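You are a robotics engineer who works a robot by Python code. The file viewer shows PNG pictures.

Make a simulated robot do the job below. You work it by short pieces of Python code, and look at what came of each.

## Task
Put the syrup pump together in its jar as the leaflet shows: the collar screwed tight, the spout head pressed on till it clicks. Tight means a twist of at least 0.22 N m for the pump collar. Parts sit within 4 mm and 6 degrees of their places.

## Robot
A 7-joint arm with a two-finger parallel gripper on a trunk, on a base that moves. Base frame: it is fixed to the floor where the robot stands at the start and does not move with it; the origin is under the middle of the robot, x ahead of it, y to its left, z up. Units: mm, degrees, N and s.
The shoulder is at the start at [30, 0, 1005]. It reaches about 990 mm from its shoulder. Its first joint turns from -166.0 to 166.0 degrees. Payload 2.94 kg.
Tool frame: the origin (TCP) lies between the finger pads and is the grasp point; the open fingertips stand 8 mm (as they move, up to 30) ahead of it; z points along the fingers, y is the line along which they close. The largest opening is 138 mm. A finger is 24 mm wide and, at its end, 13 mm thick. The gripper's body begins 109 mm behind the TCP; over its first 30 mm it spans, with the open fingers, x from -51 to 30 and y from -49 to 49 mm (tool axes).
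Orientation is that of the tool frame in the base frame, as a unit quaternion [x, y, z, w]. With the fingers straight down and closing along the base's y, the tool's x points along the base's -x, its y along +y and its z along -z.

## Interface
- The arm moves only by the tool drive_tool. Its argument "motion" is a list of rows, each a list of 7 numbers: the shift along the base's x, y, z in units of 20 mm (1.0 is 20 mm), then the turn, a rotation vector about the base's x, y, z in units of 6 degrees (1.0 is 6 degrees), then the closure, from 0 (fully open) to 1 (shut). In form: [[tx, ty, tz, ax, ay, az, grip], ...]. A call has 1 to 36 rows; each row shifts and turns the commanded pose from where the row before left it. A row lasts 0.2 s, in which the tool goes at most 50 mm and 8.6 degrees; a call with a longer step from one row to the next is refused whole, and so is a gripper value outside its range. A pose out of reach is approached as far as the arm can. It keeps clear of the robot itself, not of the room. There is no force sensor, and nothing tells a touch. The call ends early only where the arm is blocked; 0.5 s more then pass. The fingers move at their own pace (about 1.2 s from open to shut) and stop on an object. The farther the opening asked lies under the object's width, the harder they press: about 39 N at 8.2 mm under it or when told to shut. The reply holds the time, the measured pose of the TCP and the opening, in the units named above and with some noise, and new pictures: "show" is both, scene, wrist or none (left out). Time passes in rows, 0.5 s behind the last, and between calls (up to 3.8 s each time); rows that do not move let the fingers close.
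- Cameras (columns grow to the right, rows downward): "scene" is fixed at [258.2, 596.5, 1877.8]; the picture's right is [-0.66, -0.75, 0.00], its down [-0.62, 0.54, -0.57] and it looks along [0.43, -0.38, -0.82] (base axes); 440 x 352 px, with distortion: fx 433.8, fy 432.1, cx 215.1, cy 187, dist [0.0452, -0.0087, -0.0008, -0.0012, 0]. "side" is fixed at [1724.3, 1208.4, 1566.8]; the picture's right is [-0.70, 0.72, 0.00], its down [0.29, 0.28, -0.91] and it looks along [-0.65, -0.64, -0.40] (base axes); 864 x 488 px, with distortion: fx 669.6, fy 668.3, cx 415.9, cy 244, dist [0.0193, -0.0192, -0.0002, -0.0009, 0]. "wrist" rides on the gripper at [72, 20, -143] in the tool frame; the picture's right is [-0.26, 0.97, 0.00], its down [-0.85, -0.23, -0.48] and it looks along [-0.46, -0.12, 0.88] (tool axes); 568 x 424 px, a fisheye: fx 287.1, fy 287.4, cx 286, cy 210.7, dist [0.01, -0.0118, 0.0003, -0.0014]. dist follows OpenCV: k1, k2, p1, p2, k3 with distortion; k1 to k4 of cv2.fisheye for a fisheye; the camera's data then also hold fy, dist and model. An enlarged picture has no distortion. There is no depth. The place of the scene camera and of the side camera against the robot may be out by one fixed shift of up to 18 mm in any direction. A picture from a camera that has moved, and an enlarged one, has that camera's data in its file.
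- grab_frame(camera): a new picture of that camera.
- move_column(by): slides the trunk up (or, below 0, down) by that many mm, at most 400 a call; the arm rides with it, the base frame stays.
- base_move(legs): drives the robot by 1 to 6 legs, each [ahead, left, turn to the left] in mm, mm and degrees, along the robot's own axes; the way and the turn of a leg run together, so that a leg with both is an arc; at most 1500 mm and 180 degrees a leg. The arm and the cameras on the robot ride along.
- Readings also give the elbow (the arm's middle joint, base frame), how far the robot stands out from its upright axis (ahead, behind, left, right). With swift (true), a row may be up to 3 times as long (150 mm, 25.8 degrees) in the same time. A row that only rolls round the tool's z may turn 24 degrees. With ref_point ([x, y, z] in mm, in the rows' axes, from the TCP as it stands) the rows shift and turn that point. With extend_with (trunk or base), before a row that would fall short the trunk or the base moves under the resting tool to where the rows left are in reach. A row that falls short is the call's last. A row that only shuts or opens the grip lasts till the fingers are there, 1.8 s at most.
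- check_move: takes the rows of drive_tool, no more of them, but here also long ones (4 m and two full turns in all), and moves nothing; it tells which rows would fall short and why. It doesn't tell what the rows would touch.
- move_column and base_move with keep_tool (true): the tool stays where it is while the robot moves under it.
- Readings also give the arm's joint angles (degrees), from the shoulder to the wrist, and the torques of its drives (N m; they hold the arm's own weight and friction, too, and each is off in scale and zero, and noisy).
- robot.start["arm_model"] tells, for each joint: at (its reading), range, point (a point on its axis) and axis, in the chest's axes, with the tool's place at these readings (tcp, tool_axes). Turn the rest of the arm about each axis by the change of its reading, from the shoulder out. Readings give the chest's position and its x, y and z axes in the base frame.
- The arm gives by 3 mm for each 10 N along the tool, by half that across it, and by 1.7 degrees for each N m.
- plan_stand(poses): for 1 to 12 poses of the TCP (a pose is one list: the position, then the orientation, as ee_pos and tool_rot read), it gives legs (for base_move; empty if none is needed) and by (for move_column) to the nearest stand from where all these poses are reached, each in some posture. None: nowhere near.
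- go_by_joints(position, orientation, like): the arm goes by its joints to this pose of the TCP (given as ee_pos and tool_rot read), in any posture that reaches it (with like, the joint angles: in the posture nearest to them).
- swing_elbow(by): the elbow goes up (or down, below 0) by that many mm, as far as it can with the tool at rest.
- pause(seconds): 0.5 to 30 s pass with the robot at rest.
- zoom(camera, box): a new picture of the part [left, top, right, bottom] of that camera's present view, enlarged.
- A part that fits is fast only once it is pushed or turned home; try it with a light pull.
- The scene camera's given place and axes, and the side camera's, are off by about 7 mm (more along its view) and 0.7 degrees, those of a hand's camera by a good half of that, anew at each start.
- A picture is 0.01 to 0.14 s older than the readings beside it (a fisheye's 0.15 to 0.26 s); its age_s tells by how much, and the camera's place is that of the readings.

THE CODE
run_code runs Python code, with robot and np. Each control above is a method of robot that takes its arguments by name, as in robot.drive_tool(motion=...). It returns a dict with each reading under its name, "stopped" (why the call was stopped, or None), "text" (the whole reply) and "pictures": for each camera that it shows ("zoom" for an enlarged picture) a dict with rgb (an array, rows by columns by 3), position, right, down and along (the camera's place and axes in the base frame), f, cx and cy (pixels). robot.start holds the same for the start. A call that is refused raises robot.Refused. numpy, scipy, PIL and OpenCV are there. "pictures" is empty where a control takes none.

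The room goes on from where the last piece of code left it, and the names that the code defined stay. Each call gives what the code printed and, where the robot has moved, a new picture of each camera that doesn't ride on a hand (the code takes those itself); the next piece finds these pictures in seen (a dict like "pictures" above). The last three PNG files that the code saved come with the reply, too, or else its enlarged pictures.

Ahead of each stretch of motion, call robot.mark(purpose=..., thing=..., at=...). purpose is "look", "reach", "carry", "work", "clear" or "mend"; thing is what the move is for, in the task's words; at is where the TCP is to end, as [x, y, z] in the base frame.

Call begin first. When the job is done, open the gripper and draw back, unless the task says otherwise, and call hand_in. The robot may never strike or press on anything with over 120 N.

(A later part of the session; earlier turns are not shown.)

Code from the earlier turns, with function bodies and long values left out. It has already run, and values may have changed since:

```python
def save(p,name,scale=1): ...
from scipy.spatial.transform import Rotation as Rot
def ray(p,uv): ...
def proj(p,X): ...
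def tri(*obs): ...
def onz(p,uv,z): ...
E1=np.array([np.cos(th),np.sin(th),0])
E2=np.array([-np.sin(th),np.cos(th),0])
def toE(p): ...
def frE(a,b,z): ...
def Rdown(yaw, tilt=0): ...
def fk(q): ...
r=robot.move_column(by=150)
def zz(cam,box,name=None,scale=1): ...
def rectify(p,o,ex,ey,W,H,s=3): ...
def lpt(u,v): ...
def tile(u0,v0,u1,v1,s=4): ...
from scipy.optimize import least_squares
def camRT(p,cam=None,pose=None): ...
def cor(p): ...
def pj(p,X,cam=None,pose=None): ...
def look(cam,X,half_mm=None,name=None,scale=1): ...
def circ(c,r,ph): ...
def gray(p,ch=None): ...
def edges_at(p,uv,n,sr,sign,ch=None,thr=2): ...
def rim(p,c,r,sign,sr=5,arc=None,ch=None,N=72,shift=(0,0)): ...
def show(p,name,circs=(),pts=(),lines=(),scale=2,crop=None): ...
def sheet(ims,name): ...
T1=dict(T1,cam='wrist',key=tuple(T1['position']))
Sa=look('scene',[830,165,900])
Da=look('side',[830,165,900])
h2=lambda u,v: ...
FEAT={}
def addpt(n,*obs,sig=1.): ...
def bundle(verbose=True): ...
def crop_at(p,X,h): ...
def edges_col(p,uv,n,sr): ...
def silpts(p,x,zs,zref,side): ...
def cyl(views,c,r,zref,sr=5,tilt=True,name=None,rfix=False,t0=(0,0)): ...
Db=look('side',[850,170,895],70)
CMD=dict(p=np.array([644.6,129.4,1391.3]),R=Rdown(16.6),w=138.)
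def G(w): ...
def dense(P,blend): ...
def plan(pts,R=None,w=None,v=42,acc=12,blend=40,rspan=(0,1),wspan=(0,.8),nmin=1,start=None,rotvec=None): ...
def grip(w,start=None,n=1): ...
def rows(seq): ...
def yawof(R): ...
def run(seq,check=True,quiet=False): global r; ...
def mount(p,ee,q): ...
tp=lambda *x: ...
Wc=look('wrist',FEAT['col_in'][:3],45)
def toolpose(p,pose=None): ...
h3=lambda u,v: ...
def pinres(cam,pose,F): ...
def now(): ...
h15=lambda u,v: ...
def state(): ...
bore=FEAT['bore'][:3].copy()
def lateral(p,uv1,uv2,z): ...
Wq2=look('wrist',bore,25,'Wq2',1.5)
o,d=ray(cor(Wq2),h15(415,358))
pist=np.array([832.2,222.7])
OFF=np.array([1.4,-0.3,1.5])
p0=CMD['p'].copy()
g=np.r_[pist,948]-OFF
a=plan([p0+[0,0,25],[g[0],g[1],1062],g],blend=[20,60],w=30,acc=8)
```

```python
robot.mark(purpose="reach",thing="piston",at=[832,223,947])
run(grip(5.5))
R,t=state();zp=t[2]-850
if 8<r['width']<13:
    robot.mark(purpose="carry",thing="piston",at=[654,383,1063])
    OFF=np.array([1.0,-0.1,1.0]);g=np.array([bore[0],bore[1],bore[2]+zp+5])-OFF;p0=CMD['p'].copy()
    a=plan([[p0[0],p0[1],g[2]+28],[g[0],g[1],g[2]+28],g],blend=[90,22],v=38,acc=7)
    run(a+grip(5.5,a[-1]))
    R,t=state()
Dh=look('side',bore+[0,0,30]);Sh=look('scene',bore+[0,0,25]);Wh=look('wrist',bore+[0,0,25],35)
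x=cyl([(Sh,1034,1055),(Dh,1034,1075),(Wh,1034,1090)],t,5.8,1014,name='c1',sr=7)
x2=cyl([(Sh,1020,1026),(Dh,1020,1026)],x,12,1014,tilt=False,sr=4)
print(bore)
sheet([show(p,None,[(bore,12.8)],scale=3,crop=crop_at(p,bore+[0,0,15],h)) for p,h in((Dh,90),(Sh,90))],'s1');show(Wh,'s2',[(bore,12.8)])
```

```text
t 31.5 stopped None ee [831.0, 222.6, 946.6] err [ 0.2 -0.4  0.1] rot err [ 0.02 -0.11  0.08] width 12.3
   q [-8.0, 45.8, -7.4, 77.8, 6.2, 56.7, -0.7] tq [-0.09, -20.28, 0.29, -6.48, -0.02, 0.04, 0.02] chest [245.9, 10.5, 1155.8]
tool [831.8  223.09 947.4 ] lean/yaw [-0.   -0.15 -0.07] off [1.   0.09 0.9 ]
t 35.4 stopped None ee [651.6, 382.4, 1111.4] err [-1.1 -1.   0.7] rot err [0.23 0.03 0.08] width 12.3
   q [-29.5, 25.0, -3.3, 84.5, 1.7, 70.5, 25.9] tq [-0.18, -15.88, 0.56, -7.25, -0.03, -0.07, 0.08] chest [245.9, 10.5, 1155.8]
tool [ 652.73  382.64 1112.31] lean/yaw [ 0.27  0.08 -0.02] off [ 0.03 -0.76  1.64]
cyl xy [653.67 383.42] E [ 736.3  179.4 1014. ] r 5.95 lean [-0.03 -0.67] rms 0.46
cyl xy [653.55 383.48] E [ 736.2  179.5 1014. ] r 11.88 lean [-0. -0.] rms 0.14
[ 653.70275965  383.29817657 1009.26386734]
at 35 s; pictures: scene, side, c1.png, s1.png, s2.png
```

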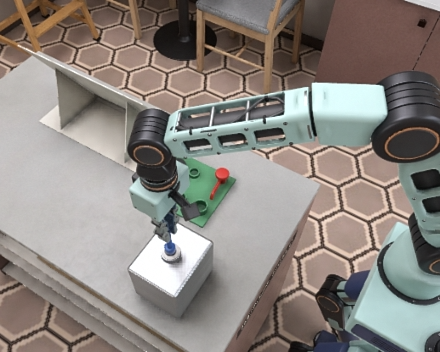

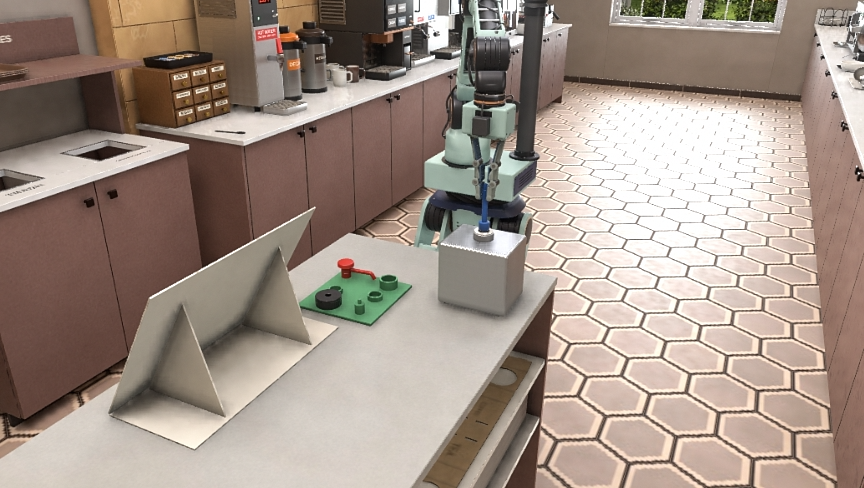

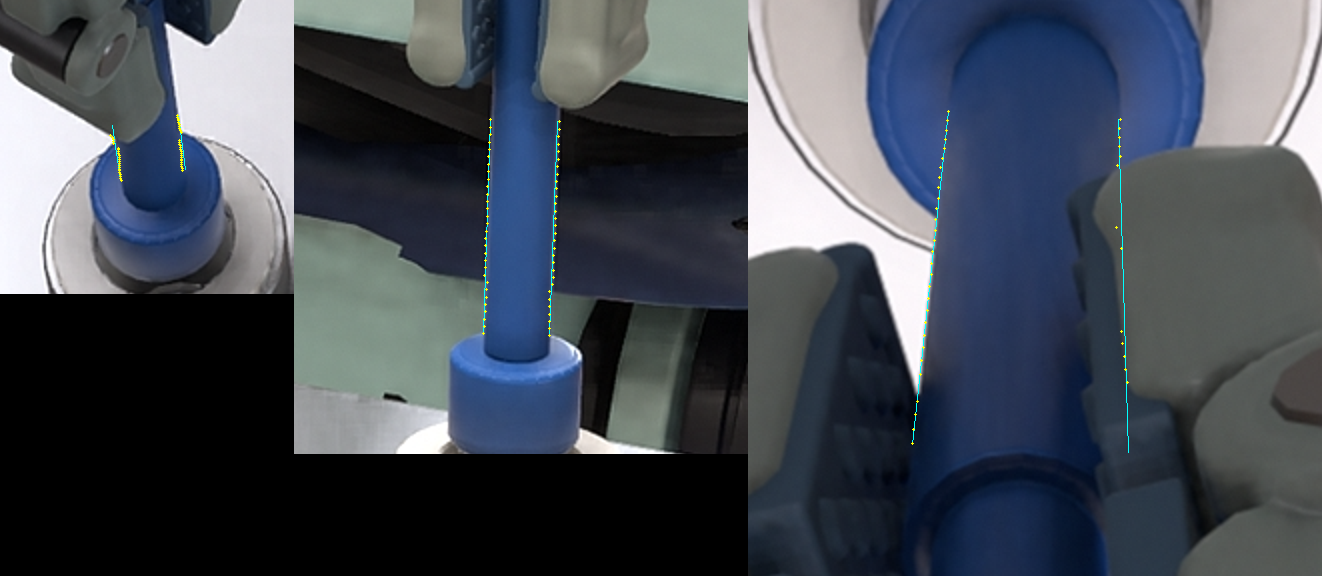

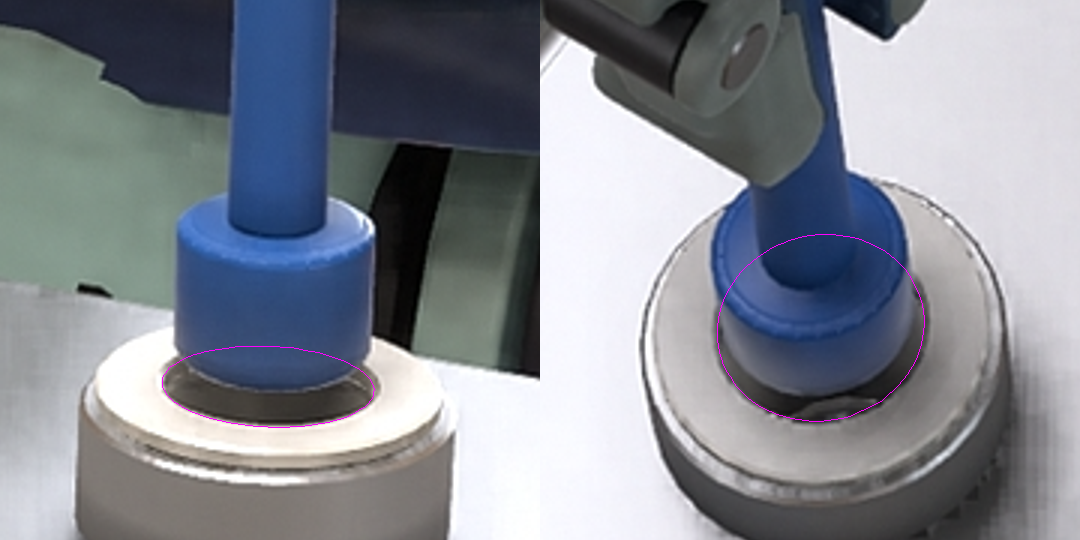

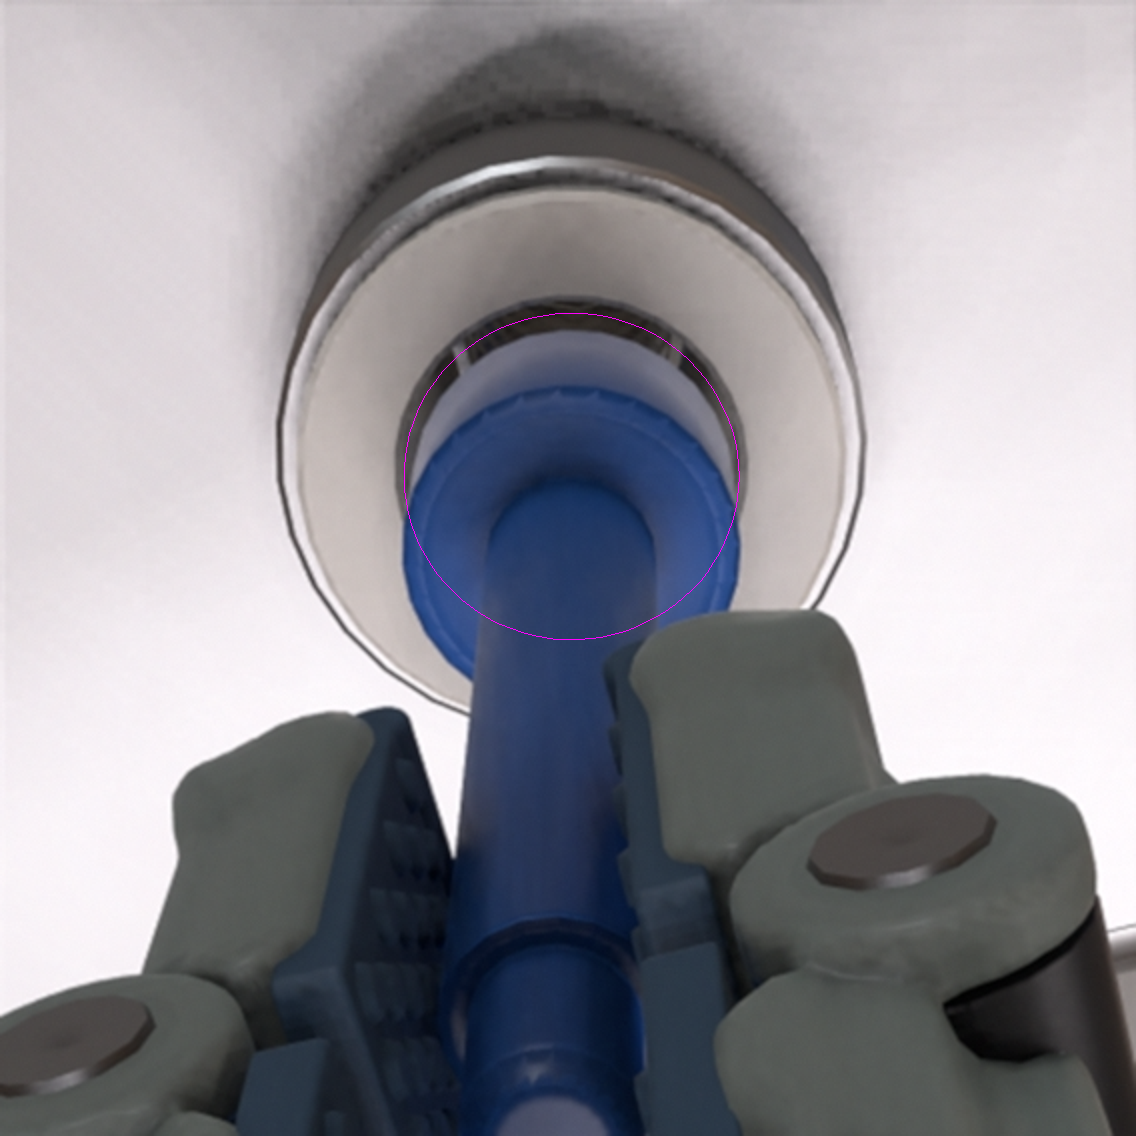

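```python
robot.mark(purpose="carry",thing="piston",at=[653,383,1064])
p0=CMD['p'].copy()
run(plan([p0+[0.1,0.1,-48.5]],v=11,acc=3))
R,t=state()
Dh=look('side',bore+[0,0,25],name='Dh',scale=1.5);Wh=look('wrist',bore+[0,0,15],35,'Wh',1.5)
```

```text
t 37.2 stopped None ee [653.0, 382.3, 1063.7] err [ 0.2 -1.2  1.5] rot err [0.23 0.03 0.08] width 12.3
   q [-31.0, 27.3, -5.4, 88.7, 2.9, 64.0, 24.9] tq [-0.15, -14.42, 0.43, -6.62, -0.06, -0.14, 0.1] chest [245.6, 10.3, 1155.3]
tool [ 652.92  382.29 1066.46] lean/yaw [ 0.26 -0.03 -0.11] off [ 0.11 -1.21  4.29]
at 37 s; pictures: scene, side, Dh.png, Wh.png
```

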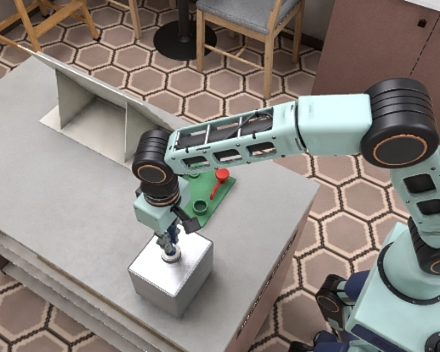

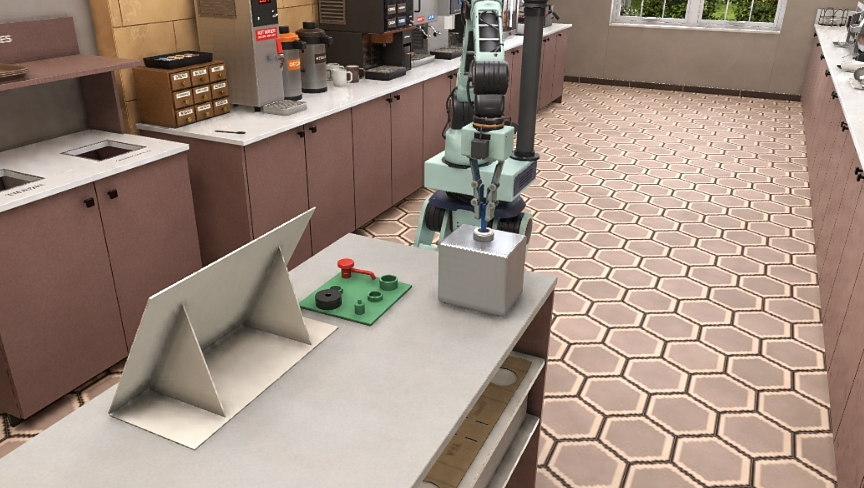

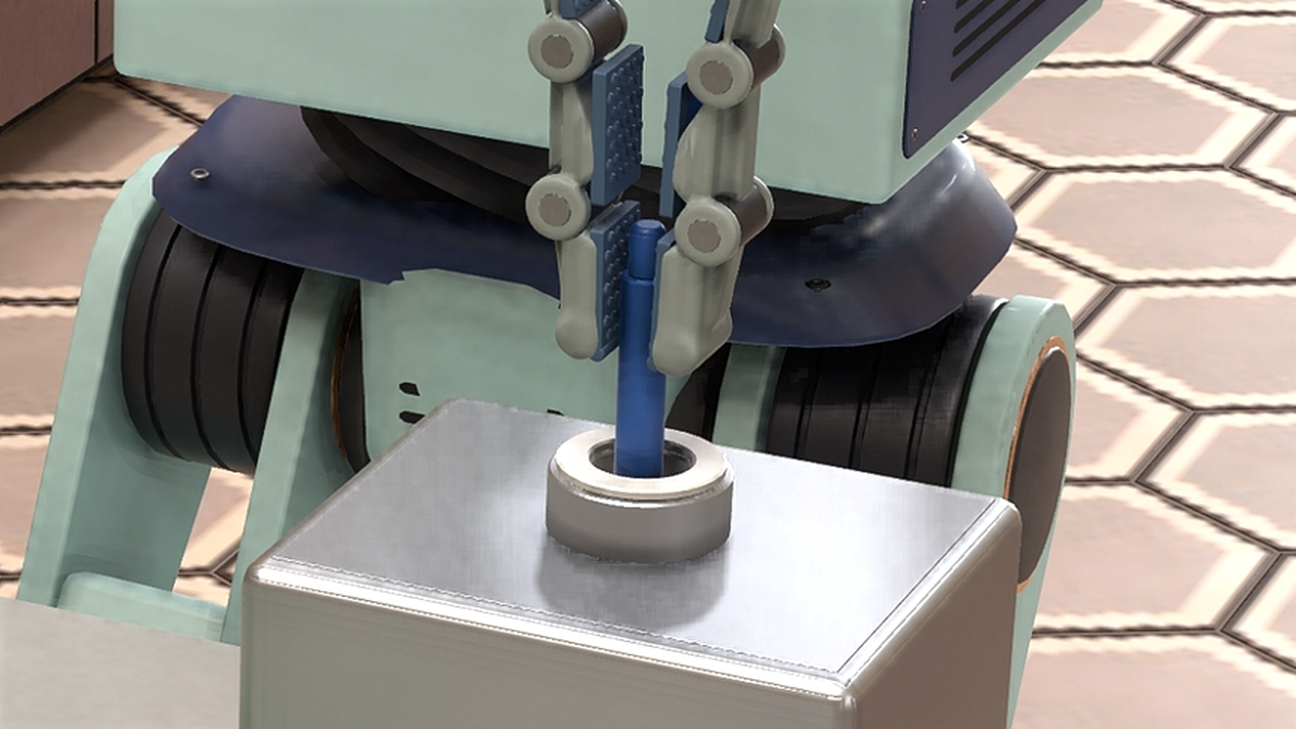

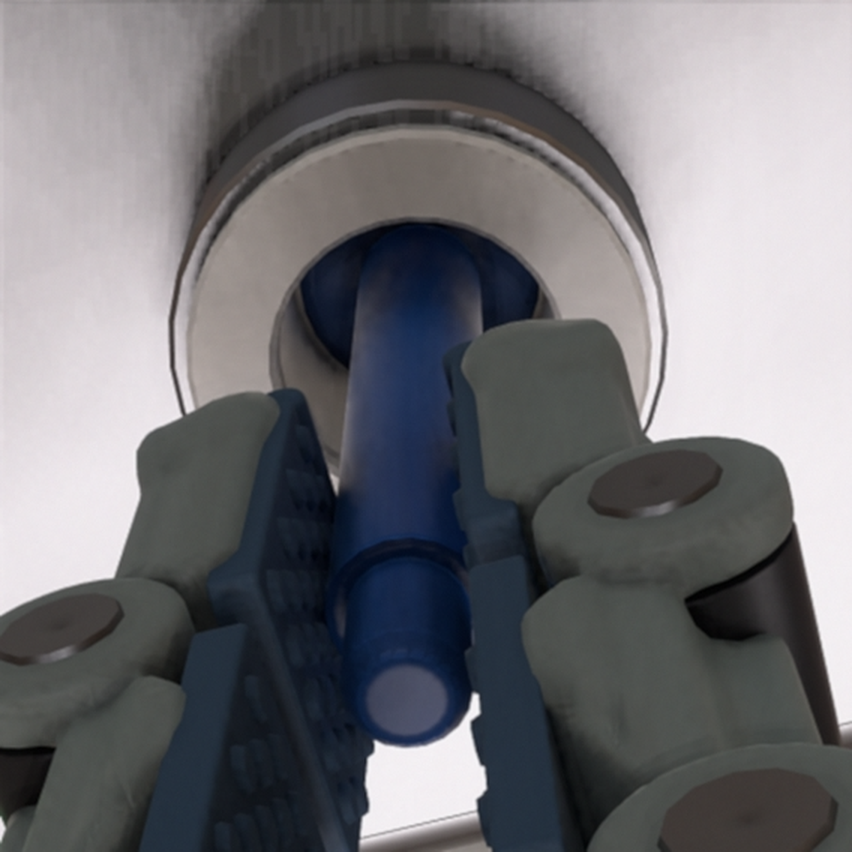

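```python
robot.mark(purpose="clear",thing="piston",at=[653,383,1115])
a=grip(30)
a+=plan([CMD['p']+[0,0,48]],start=a[-1],acc=12,w=40)[:0]
run(a,quiet=True)
col=FEAT['col_in'][:3].copy();OFF=np.array([1.2,-0.2,1.2])
robot.mark(purpose="reach",thing="pump collar",at=[920,166,884])
p0=CMD['p'].copy();g=np.r_[col[:2],912]-OFF
a=plan([p0+[0,0,85],np.r_[(g-E1*45)[:2],1120],np.r_[g[:2],965],g],blend=[35,90,40],w=76,acc=8,v=40);print(len(a))
print(np.array([toE(s['p']) for s in a]))
```

```text
20
[[ 735.5  179.7 1067.5]
 [ 735.5  179.7 1080.3]
 [ 735.5  179.7 1100.7]
 [ 736.7  177.4 1128.4]
 [ 750.   151.8 1144.4]
 [ 767.3  118.3 1141.3]
 [ 784.7   84.9 1138.1]
 [ 802.1   51.4 1134.9]
 [ 819.4   18.  1131.7]
 [ 836.8  -15.4 1128.5]
 [ 854.5  -48.4 1123.4]
 [ 873.1  -77.7 1108.9]
 [ 890.5  -97.5 1082.3]
 [ 903.9 -104.4 1047.8]
 [ 914.5 -104.6 1011.5]
 [ 923.2 -104.6  977.1]
 [ 927.  -104.6  949.3]
 [ 928.  -104.6  929. ]
 [ 928.  -104.6  916.1]
 [ 928.  -104.6  910.8]]
at 38 s; pictures: scene, side
```

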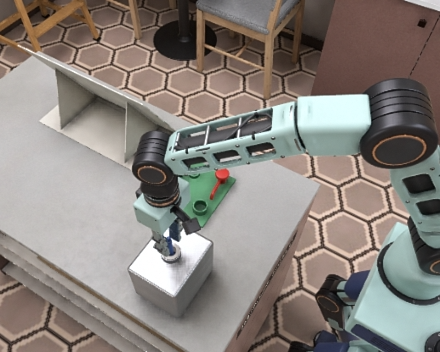

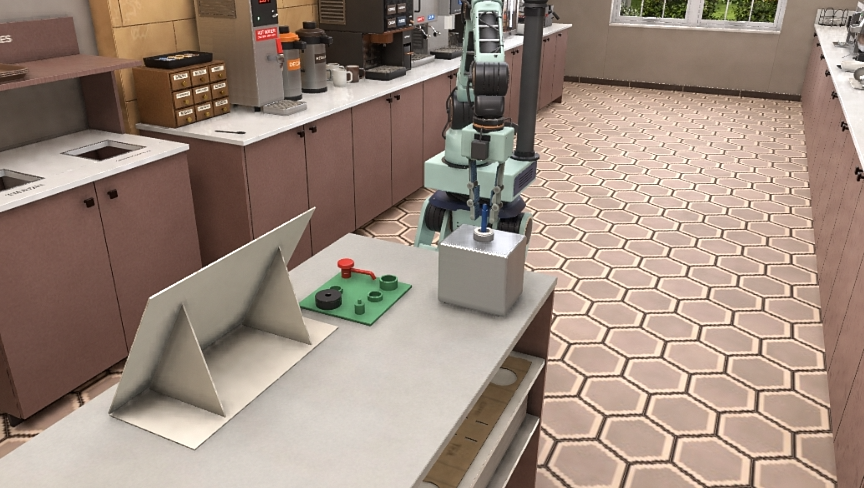

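```python
R,t=state()
Dw=look('side',t+[0,0,170],190);Sw=look('scene',t+[0,0,170],170)
def toolbox(p,R,t):
    L=[]
    for z in (-109,-165): L.append([t+R@np.array(v+[z]) for v in ([-51,-18],[-51,18],[30,49],[30,-49],[-51,-18])])
    for z,rr in ((-200,45),(-272,55)): L.append([t+R@np.array([rr*np.cos(a),rr*np.sin(a),z]) for a in np.linspace(0,6.29,40)])
    L.append([t+R@np.array([-51,0,z]) for z in (0,-330)])
    return L
show(Dw,'s1',lines=toolbox(Dw,R,t),scale=2);show(Sw,'s2',lines=toolbox(Sw,R,t),scale=2)
Wh=look('wrist',bore+[0,0,25],35,'Wh',1.5)
```

```text
tool [ 653.96  381.82 1062.66] lean/yaw [ 0.17  0.11 -0.06] off [ 1.16 -1.68  0.5 ]
at 38 s; pictures: s1.png, s2.png, Wh.png
```

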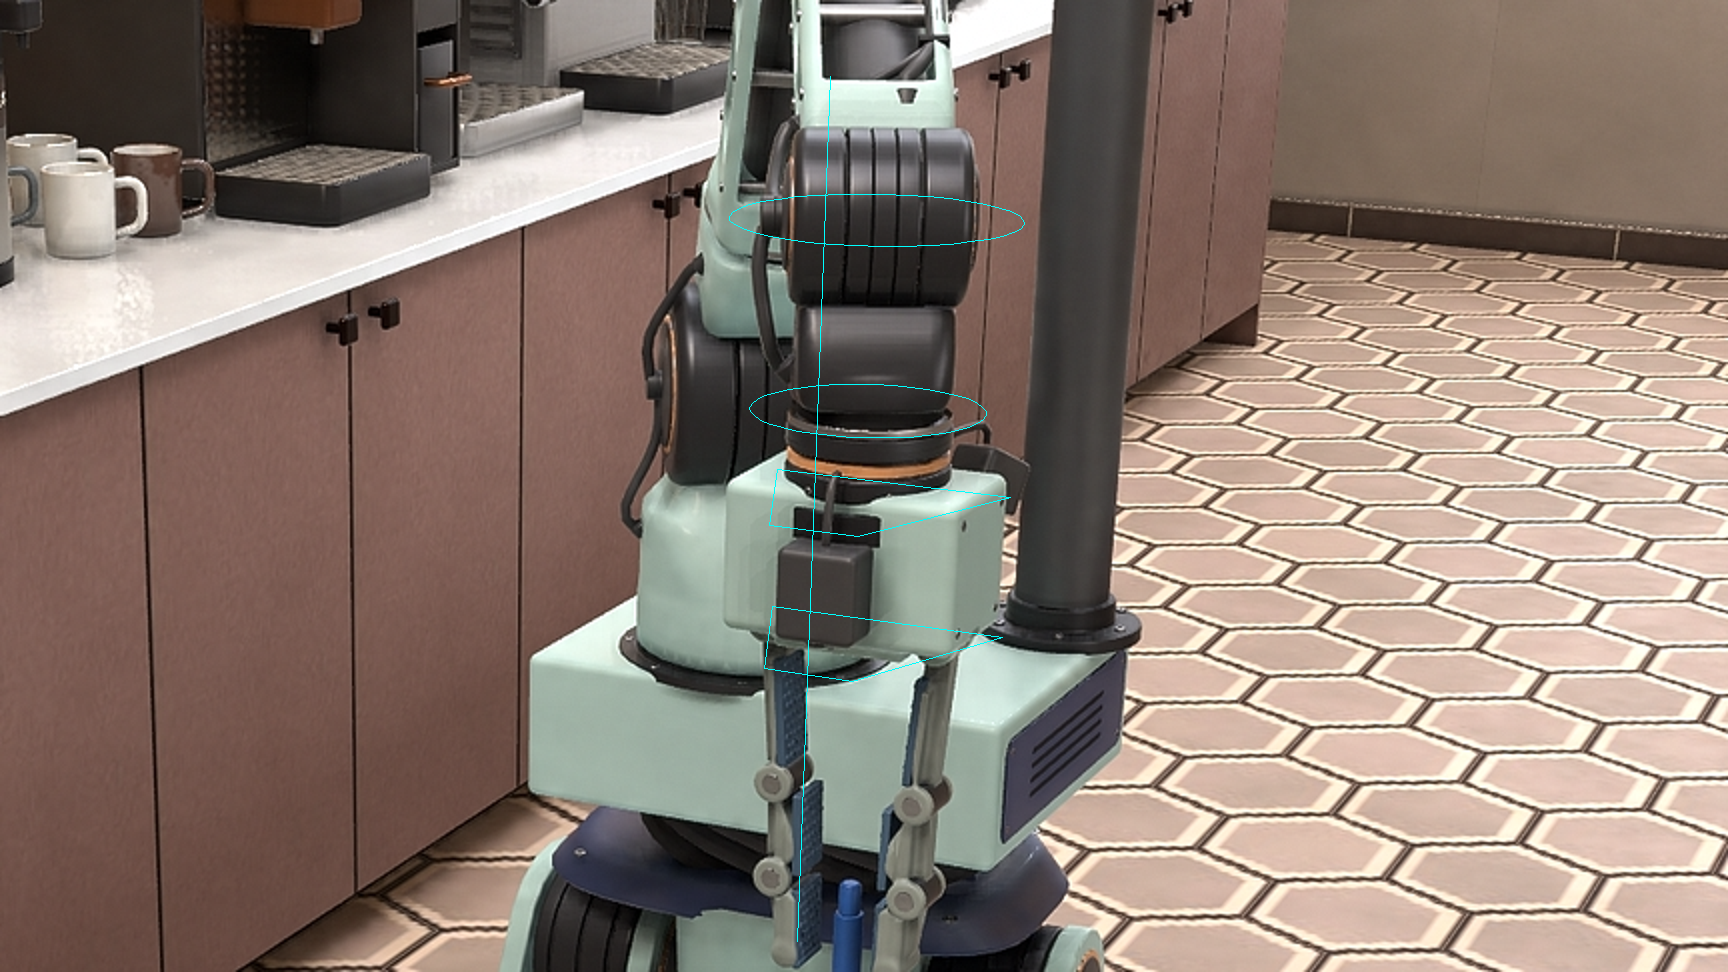

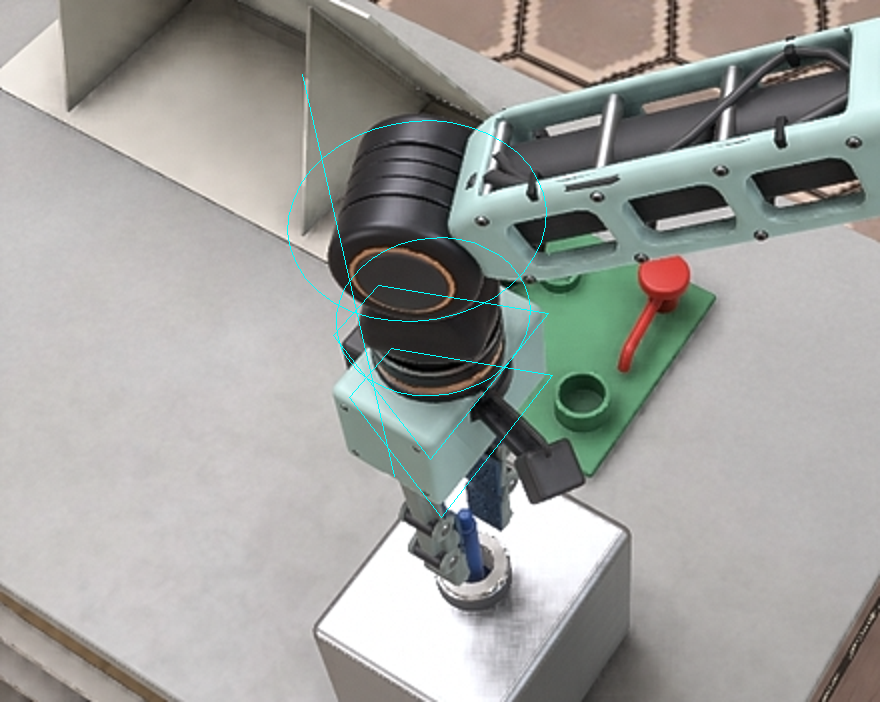

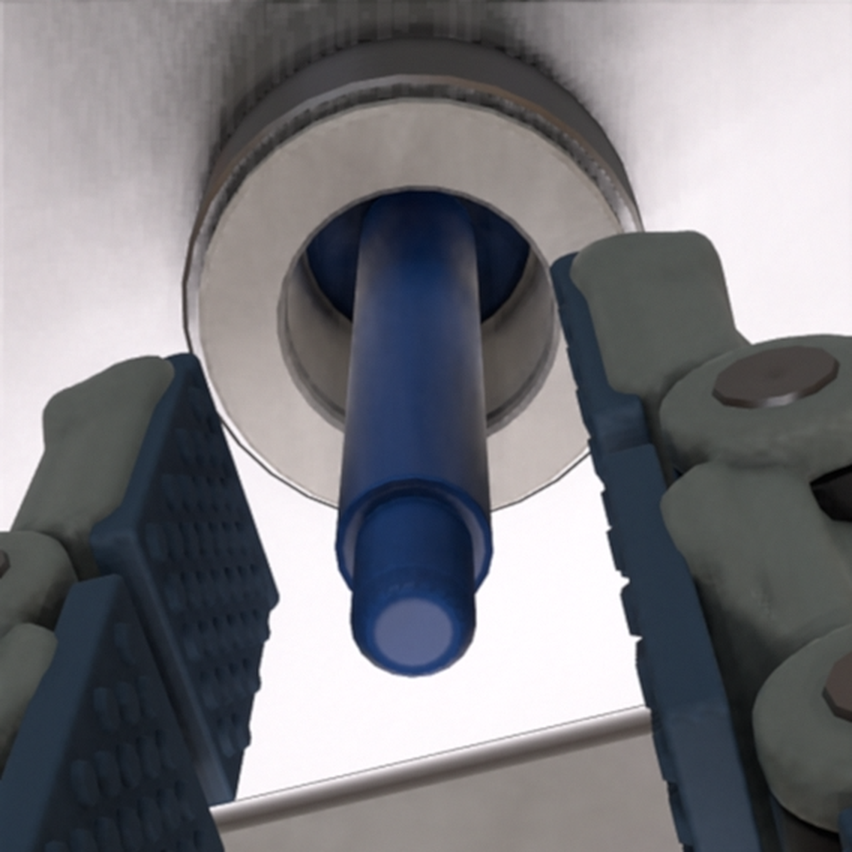

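```python
robot.mark(purpose="reach",thing="pump collar",at=[920,166,884])
p0=CMD['p'].copy();g=np.r_[col[:2],884.3]-OFF
a=plan([p0+[0,0,72],np.r_[(g-E1*45)[:2],1095],np.r_[g[:2],940],g],blend=[28,90,35],w=76,acc=7,v=40,wspan=(.15,.7));print(len(a))
run(a+grip(76,a[-1]))
R,t=state()
Wc2=look('wrist',col,50,'Wc2',1.5);Dc2=look('side',col+[0,0,70],150,'Dc2',1.5);Sc2=look('scene',col+[0,0,90],120,'Sc2',2)
Dn=look('side',bore+[0,0,35]);Sn=look('scene',bore+[0,0,35])
x=cyl([(Sn,1030,1055),(Dn,1018,1055)],bore,5.8,1070,sr=6)
```

```text
20
t 42.5 stopped None ee [919.6, 166.6, 883.8] err [0.7 0.1 0.7] rot err [-0.11 -0.02  0.2 ] width 75.6
   q [0.4, 63.1, -7.4, 54.8, 7.2, 62.5, -7.3] tq [-0.11, -23.4, 0.04, -6.58, -0.12, -0.07, 0.01] chest [245.8, 10.5, 1155.3]
tool [921.62 166.69 882.95] lean/yaw [-0.21 -0.04  0.16] off [ 2.68  0.15 -0.15]
cyl xy [653.54 382.89] E [ 736.   178.9 1070. ] r 5.9 lean [ 0.06 -0.38] rms 0.11
at 42 s; pictures: scene, side, Wc2.png, Dc2.png, Sc2.png
```

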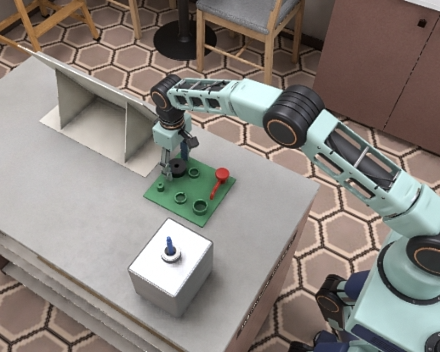

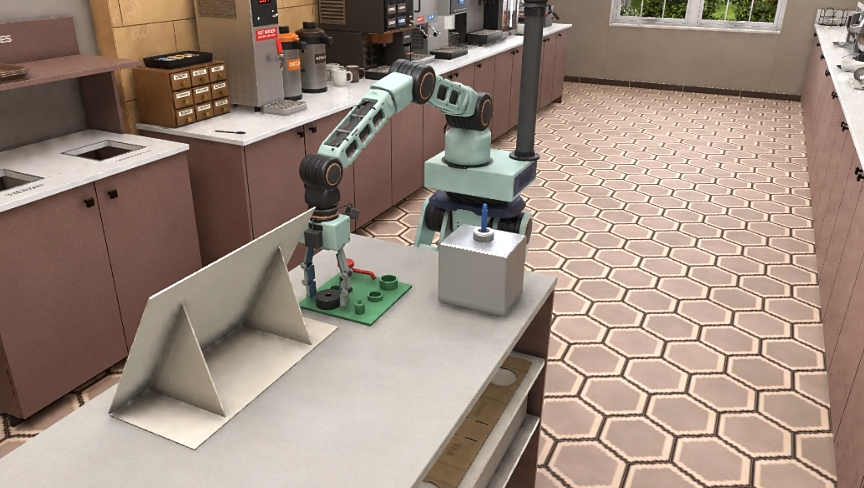

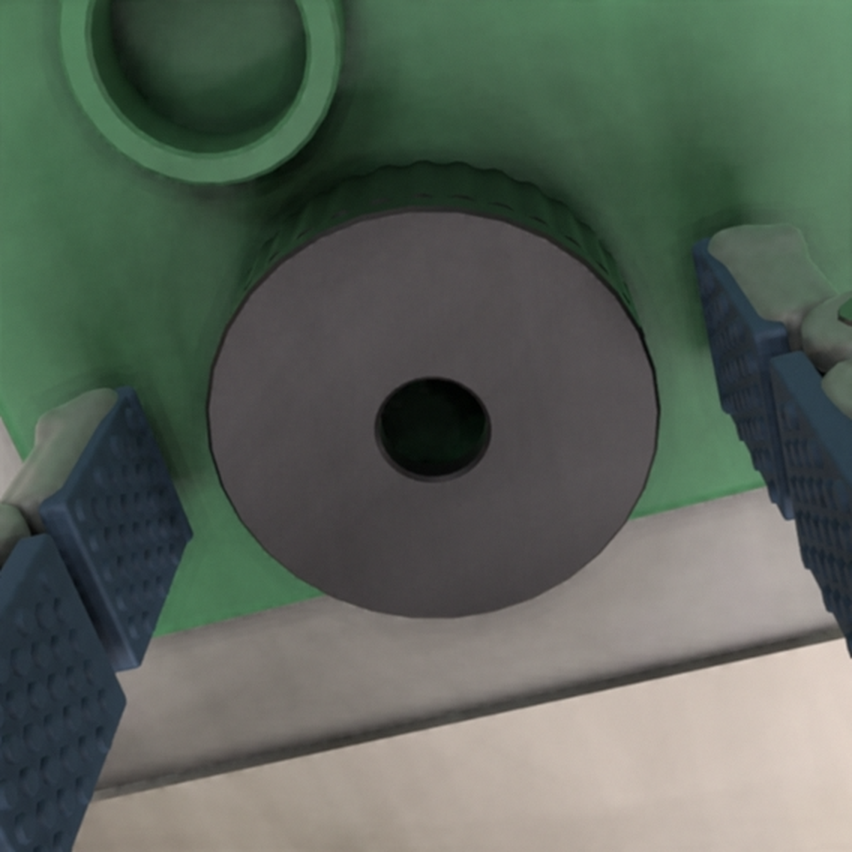

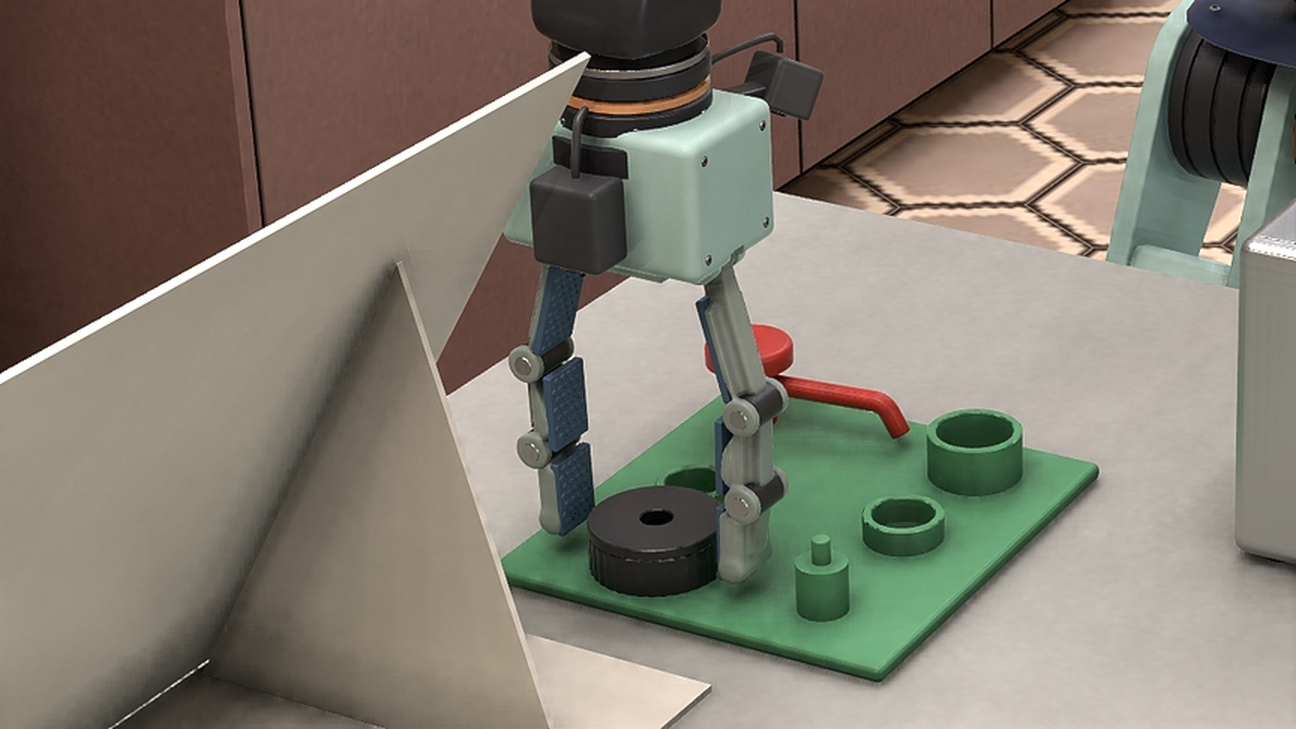

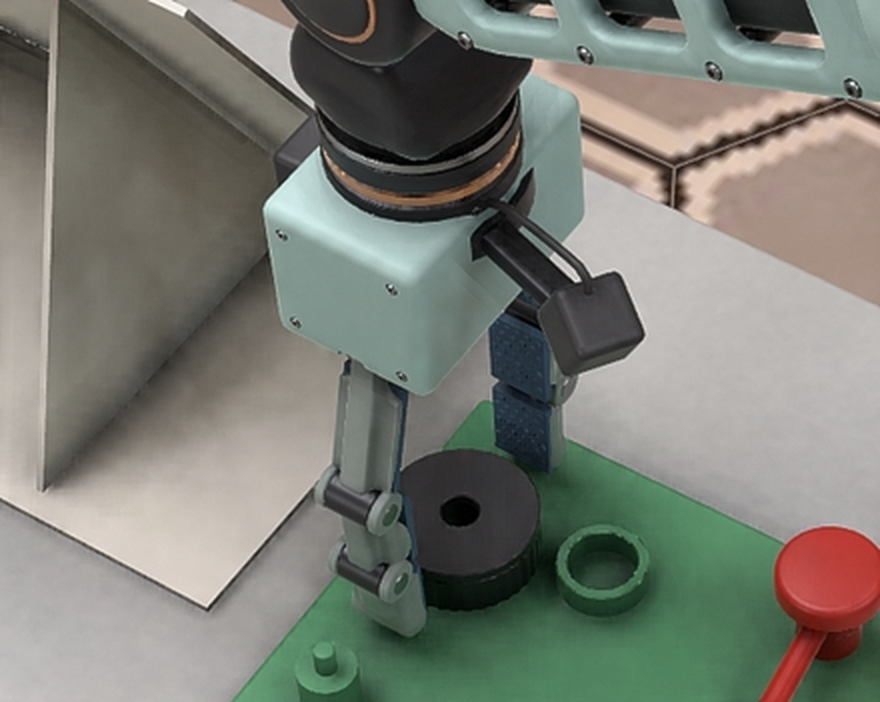

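```python
def fitcirc(obs,c,rad,freer=False,its=3,z=None):
    "obs: (pic,sign,sr,arc); horizontal circle"
    x=np.r_[c[:3],rad].astype(float)
    for it in range(its):
        O=[rim(p,x[:3],x[3],sg,sr if it==0 else min(sr,4),arc) for p,sg,sr,arc in obs]
        def res(y): return np.concatenate([((pj(o['p'],circ(y[:3],y[3],o['ph']))-o['e'])*o['n']).sum(1) for o in O if len(o['ph'])]+[[(y[3]-rad)*(.01 if freer else 100)],[0 if z is None else (y[2]-z)*100]])
        s=least_squares(res,x,loss='soft_l1',f_scale=.4);x=s.x
    return x,O,np.sqrt(np.median(s.fun**2))
def intool(p,X):
    R,t=toolpose(p);return R.T@(np.array(X[:3])-t)
xo,O,e=fitcirc([(Wc,-1,5,(-50,50)),(T1,1,3,(100,260)),(Sa,1,3,(100,260)),(Db,1,3,(110,200))],col,28.4,True);print(xo,e)
xo2,O,e=fitcirc([(Wc2,-1,8,(-60,60))],col,28.3,True,z=871.8);print(xo2,e)
xi,O,e=fitcirc([(Wc2,1,12,None)],col,7.03,True,z=871.8);print(xi,e,intool(Wc2,xi))
im=show(Wc2,'s1',[(xi[:3],xi[3]),(xi[:3],28.3),(xi[:3]-[0,0,.6],28.8)],[O[0]['e']])
```

```text
[920.30948235 166.36932589 872.01699201  28.63157467] 0.35015629194871
[919.67585533 167.13729488 871.8         27.82708273] 0.17030279749122254
[919.72903337 167.12556498 871.8          7.2869525 ] 0.069309167774248 [ 1.67949175  1.00726195 11.14352411]
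at 42 s; pictures: s1.png
```

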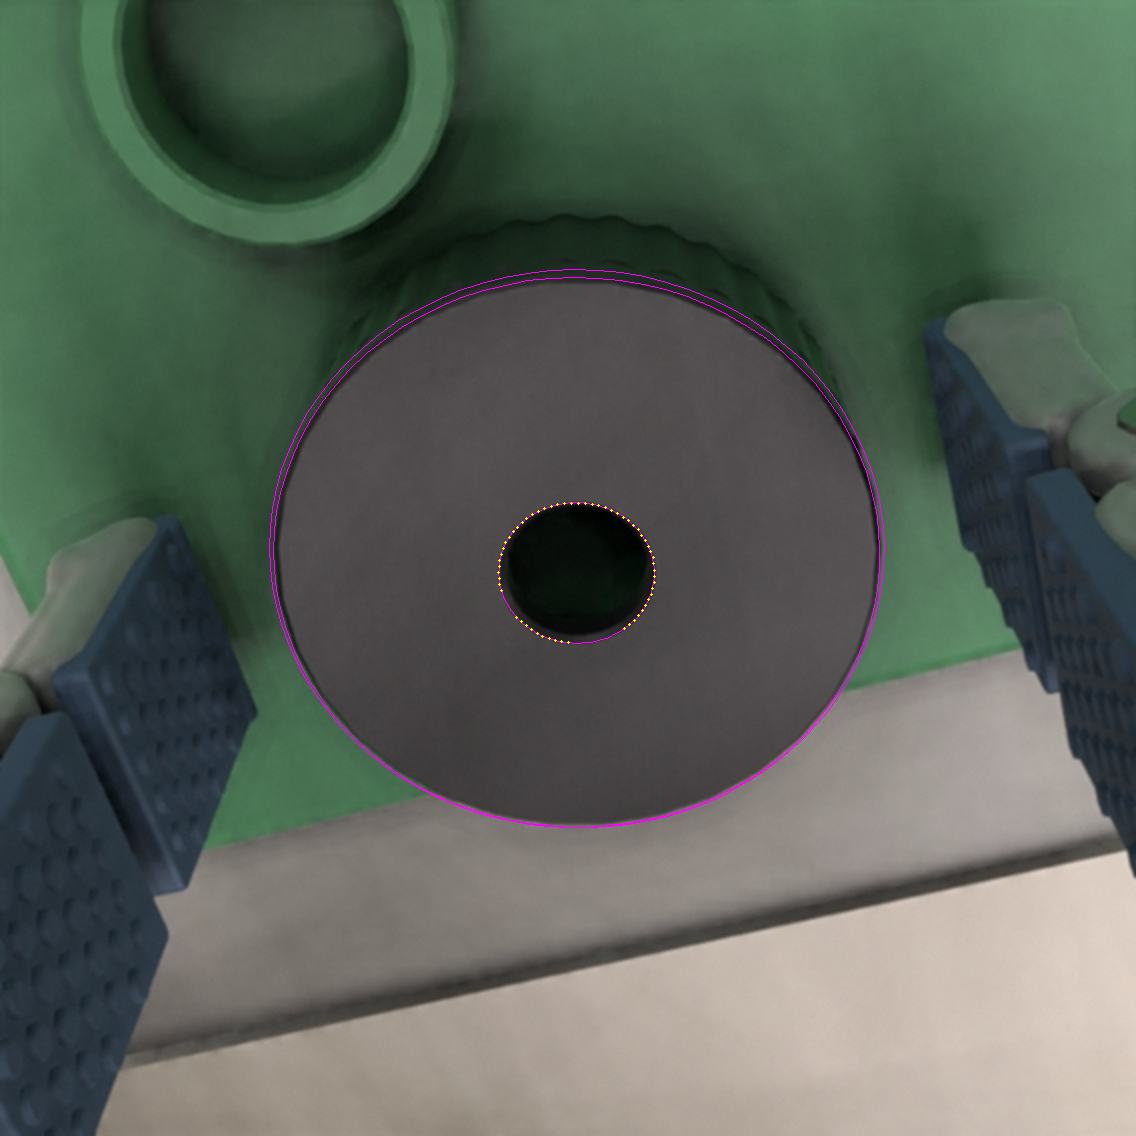

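```python
def pinfit(obs,R,t):
    "obs: (kind,sx,sy,pic,uv); gives the tool's place with the far pin's level as z"
    def res(y):
        return np.concatenate([pj(p,y[:3]+R@np.array([sx*(13.5 if k=='d' else 13.85),sy*(y[3] if k=='d' else y[4]),0 if k=='d' else -39.9]))[0]-uv for k,sx,sy,p,uv in obs])
    s=least_squares(res,np.r_[t,45,45]);return s.x.round(2),s.fun.round(1)
print(pinfit([('d',-1,-1,Dc2,h15(532,451)),('d',-1,1,Dc2,h15(741,504)),('p',-1,-1,Dc2,h15(524,363)),('p',-1,1,Dc2,h15(740,418)),('d',1,1,Sc2,h2(398,583)),('p',1,1,Sc2,h2(388,513))],R,t),col)
```

```text
(array([920.81, 167.37, 897.87,  51.56,  52.58]), array([ 0.1, -0.6,  0.1,  0.2, -0.1,  0.6, -0.6, -0.6,  0.1, -0.1, -0.3,
        0.8])) [920.1443951  166.33734822 871.78966218]
at 42 s; pictures: none, as the robot has not moved
```

```python
robot.mark(purpose="reach",thing="pump collar",at=[920,166,884])
a=[dict(CMD,p=CMD['p']-E1*1.1,w=64)]
run(a+grip(52.5,a[-1]))
R,t=state()
Wc3=look('wrist',col,50)
xi,O,e=fitcirc([(Wc3,1,12,None)],col,7.29,False,z=871.8);print(xi,e,intool(Wc3,xi))
xo2,O,e=fitcirc([(Wc3,-1,8,(-60,60)),],col,27.83,False,z=871.8);print(xo2,e,intool(Wc3,xo2))
show(Wc3,'s1',[(xi[:3],xi[3]),(xi[:3],27.83)],scale=1)
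cs=[(np.array([653.54,382.89,z]),rr) for z,rr in((1068.7,3),(1056.5,5.8))]
show(Dn,'s2',cs,scale=4,crop=crop_at(Dn,bore+[0,0,45],80))
```

```text
t 43.3 stopped None ee [918.1, 165.5, 884.0] err [ 0.2 -0.7  0.9] rot err [-0.11 -0.02  0.2 ] width 58.0
   q [0.4, 62.8, -7.4, 55.4, 7.2, 62.2, -7.4] tq [0.32, -23.16, 0.41, -7.76, -0.06, 0.03, 0.0] chest [245.9, 10.5, 1155.3]
tool [919.6  166.27 884.59] lean/yaw [-0.16 -0.07  0.13] off [1.71 0.04 1.49]
[920.51854397 166.48515134 871.80019089   7.35445588] 0.18754783416561543 [-0.93666657 -0.01357784 12.79165295]
[920.05586716 166.47955437 871.80026286  27.83155737] 0.2862326387232633 [-0.49196299  0.11424808 12.791009  ]
at 43 s; pictures: scene, side, s1.png, s2.png
```

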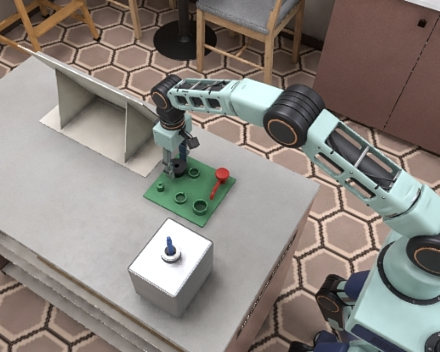

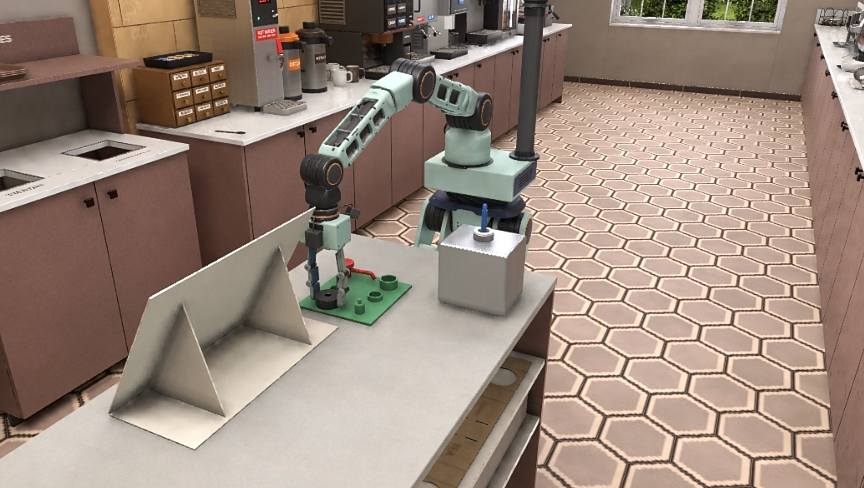

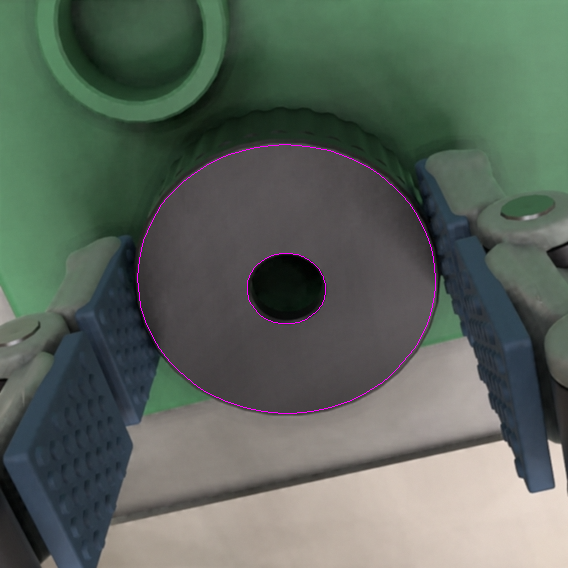

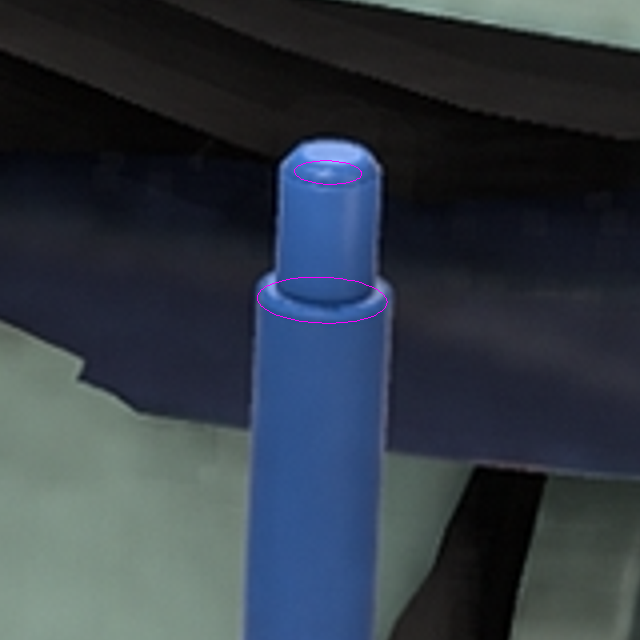

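```python
robot.mark(purpose="carry",thing="pump collar",at=[654,383,1030])
CT=np.array([-0.5,0,12.8])
YAW1=16.6+180
Rn=Rdown(YAW1);OFF=np.array([0.7,-0.4,1.2])
g=np.array([653.6,383.0,1082.])-Rn.apply(CT)-OFF;p0=CMD['p'].copy()
def plan2(pts,n,blend,rv,rrows,w=None,wrows=None,ease=4):
    D,s=dense([CMD['p']]+list(pts),blend);k=np.arange(n)
    sp=np.minimum(np.minimum((k+.6)/ease[0],(n-k-.4)/ease[1]),1);f=np.cumsum(sp)/sp.sum()
    a,b=rrows;sr=np.where((k>=a)&(k<b),np.minimum(np.minimum((k-a+1)/2,(b-k)/2),1),0);fr=np.cumsum(sr)/sr.sum()
    w=CMD['w'] if w is None else w;fw=np.clip((k+1-wrows[0])/(wrows[1]-wrows[0]),0,1) if wrows else f
    return [dict(p=np.array([np.interp(u*s[-1],s,D[:,j]) for j in range(3)]),R=Rot.from_rotvec(np.radians(rv)*v)*CMD['R'],w=CMD['w']+(w-CMD['w'])*c) for u,v,c in zip(f,fr,fw)]
a=plan2([p0+[0,0,35],frE(865,-75,1040),np.r_[g[:2],1140]-E2*90+E1*45,np.r_[g[:2],1140],g],29,[15,70,50,22],np.array([0,0,180.]),(4,26),ease=(3,6))
a+=grip(CMD['w'],a[-1])
for s_ in a: print(toE(s_['p']),round(yawof(s_['R']),1))
print(robot.check_move(motion=rows(a))['text'])
```

```text
[ 926.9 -104.6  887.3] 16.6
[ 926.9 -104.6  898.4] 16.6
[ 925.6 -103.9  916.4] 16.6
[ 918.1 -100.4  935.4] 16.6
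[908.9 -95.9 953.6] 20.9
[899.7 -91.5 971.8] 29.5
[890.4 -86.8 989.8] 38.0
[ 881.   -80.1 1007.2] 46.6
[ 871.5  -71.4 1023.6] 55.2
[ 862.1  -60.5 1038.7] 63.7
[ 853.   -47.8 1052.4] 72.3
[ 844.1  -33.3 1064.5] 80.9
[ 835.6  -17.4 1075. ] 89.5
[ 8.2730e+02 -1.0000e+00  1.0849e+03] 98.0
[ 818.9   15.3 1094.9] 106.6
[ 810.6   31.6 1104.8] 115.2
[ 802.3   48.  1114.7] 123.7
[ 793.8   64.6 1123.9] 132.3
[ 785.    82.1 1131.2] 140.9
[ 775.8  100.1 1136.3] 149.5
[ 766.6  118.6 1139.2] 158.0
[ 757.2  137.2 1140. ] 166.6
[ 747.9  155.9 1140. ] 175.2
[ 739.5  172.7 1136.4] -176.3
[ 736.2  179.3 1122.8] -167.7
[ 736.   179.6 1110.3] -163.4
[ 736.   179.6 1101.2] -163.4
[ 736.   179.6 1095.7] -163.4
[ 736.   179.6 1093.6] -163.4
[ 736.   179.6 1093.6] -163.4
every row is in reach
at 43 s; pictures: scene, side
```

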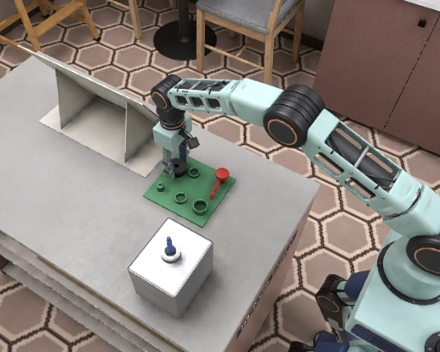

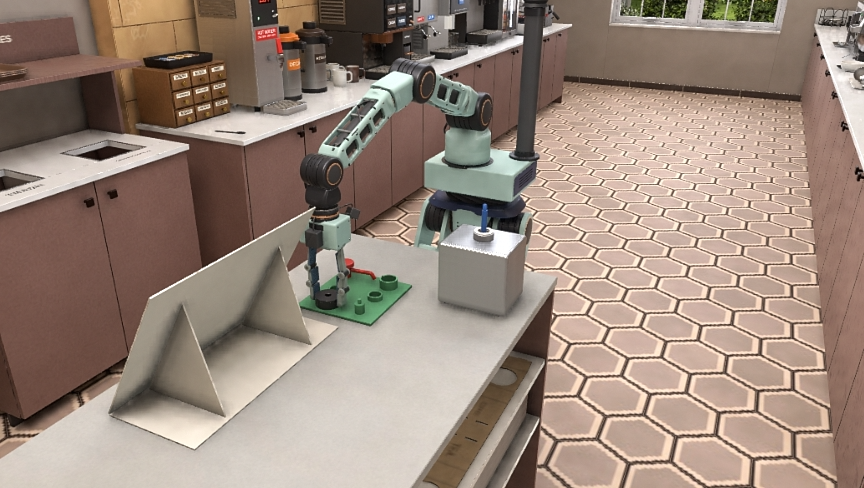

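```python
robot.mark(purpose="carry",thing="pump collar",at=[654,383,1030])
run(a)
R,t=state()
c0=t+R@CT
Dk=look('side',c0+[0,0,-25]);Sk=look('scene',c0+[0,0,-20]);Wk=look('wrist',c0,50)
xi,O,e=fitcirc([(Wk,1,12,None)],c0,7.29,False,z=c0[2]);print(xi,e,intool(Wk,xi))
xk=cyl([(Sk,c0[2]-16,c0[2]-4),(Dk,c0[2]-18,c0[2]-3)],c0,28.8,c0[2],tilt=False)
cs=[(c0,7.2),(c0,28.6),(c0-[0,0,22],28.8)]
show(Dk,'s1',cs,scale=2);show(Sk,'s2',cs,scale=2);show(Wk,'s3',cs+[(np.array([653.54,382.89,1070.7]),3)],scale=2)
print(c0)
```

```text
t 49.6 stopped None ee [653.0, 383.6, 1093.7] err [-0.4  0.1  0.1] rot err [-0.02  0.11 -0.05] width 58.0
   q [-4.3, 29.0, 32.3, 85.8, -15.8, 69.8, -141.0] tq [-0.09, -15.54, 3.14, -7.48, 0.03, 0.1, -0.02] chest [244.2, 11.9, 1154.2]
tool [ 652.28  383.27 1095.3 ] lean/yaw [ 0.14  0.08 -0.17] off [-1.1  -0.27  1.7 ]
[ 651.43654739  383.04154519 1082.49767828    7.42489884] 0.20511298298174838 [-0.86695756  0.01301153 12.79999105]
cyl xy [653.64 381.89] E [ 735.8  178.  1082.5] r 27.88 lean [-0.  0.] rms 0.16
[ 651.78484835  383.157793   1082.49748528]
at 50 s; pictures: scene, side, s1.png, s2.png, s3.png
```

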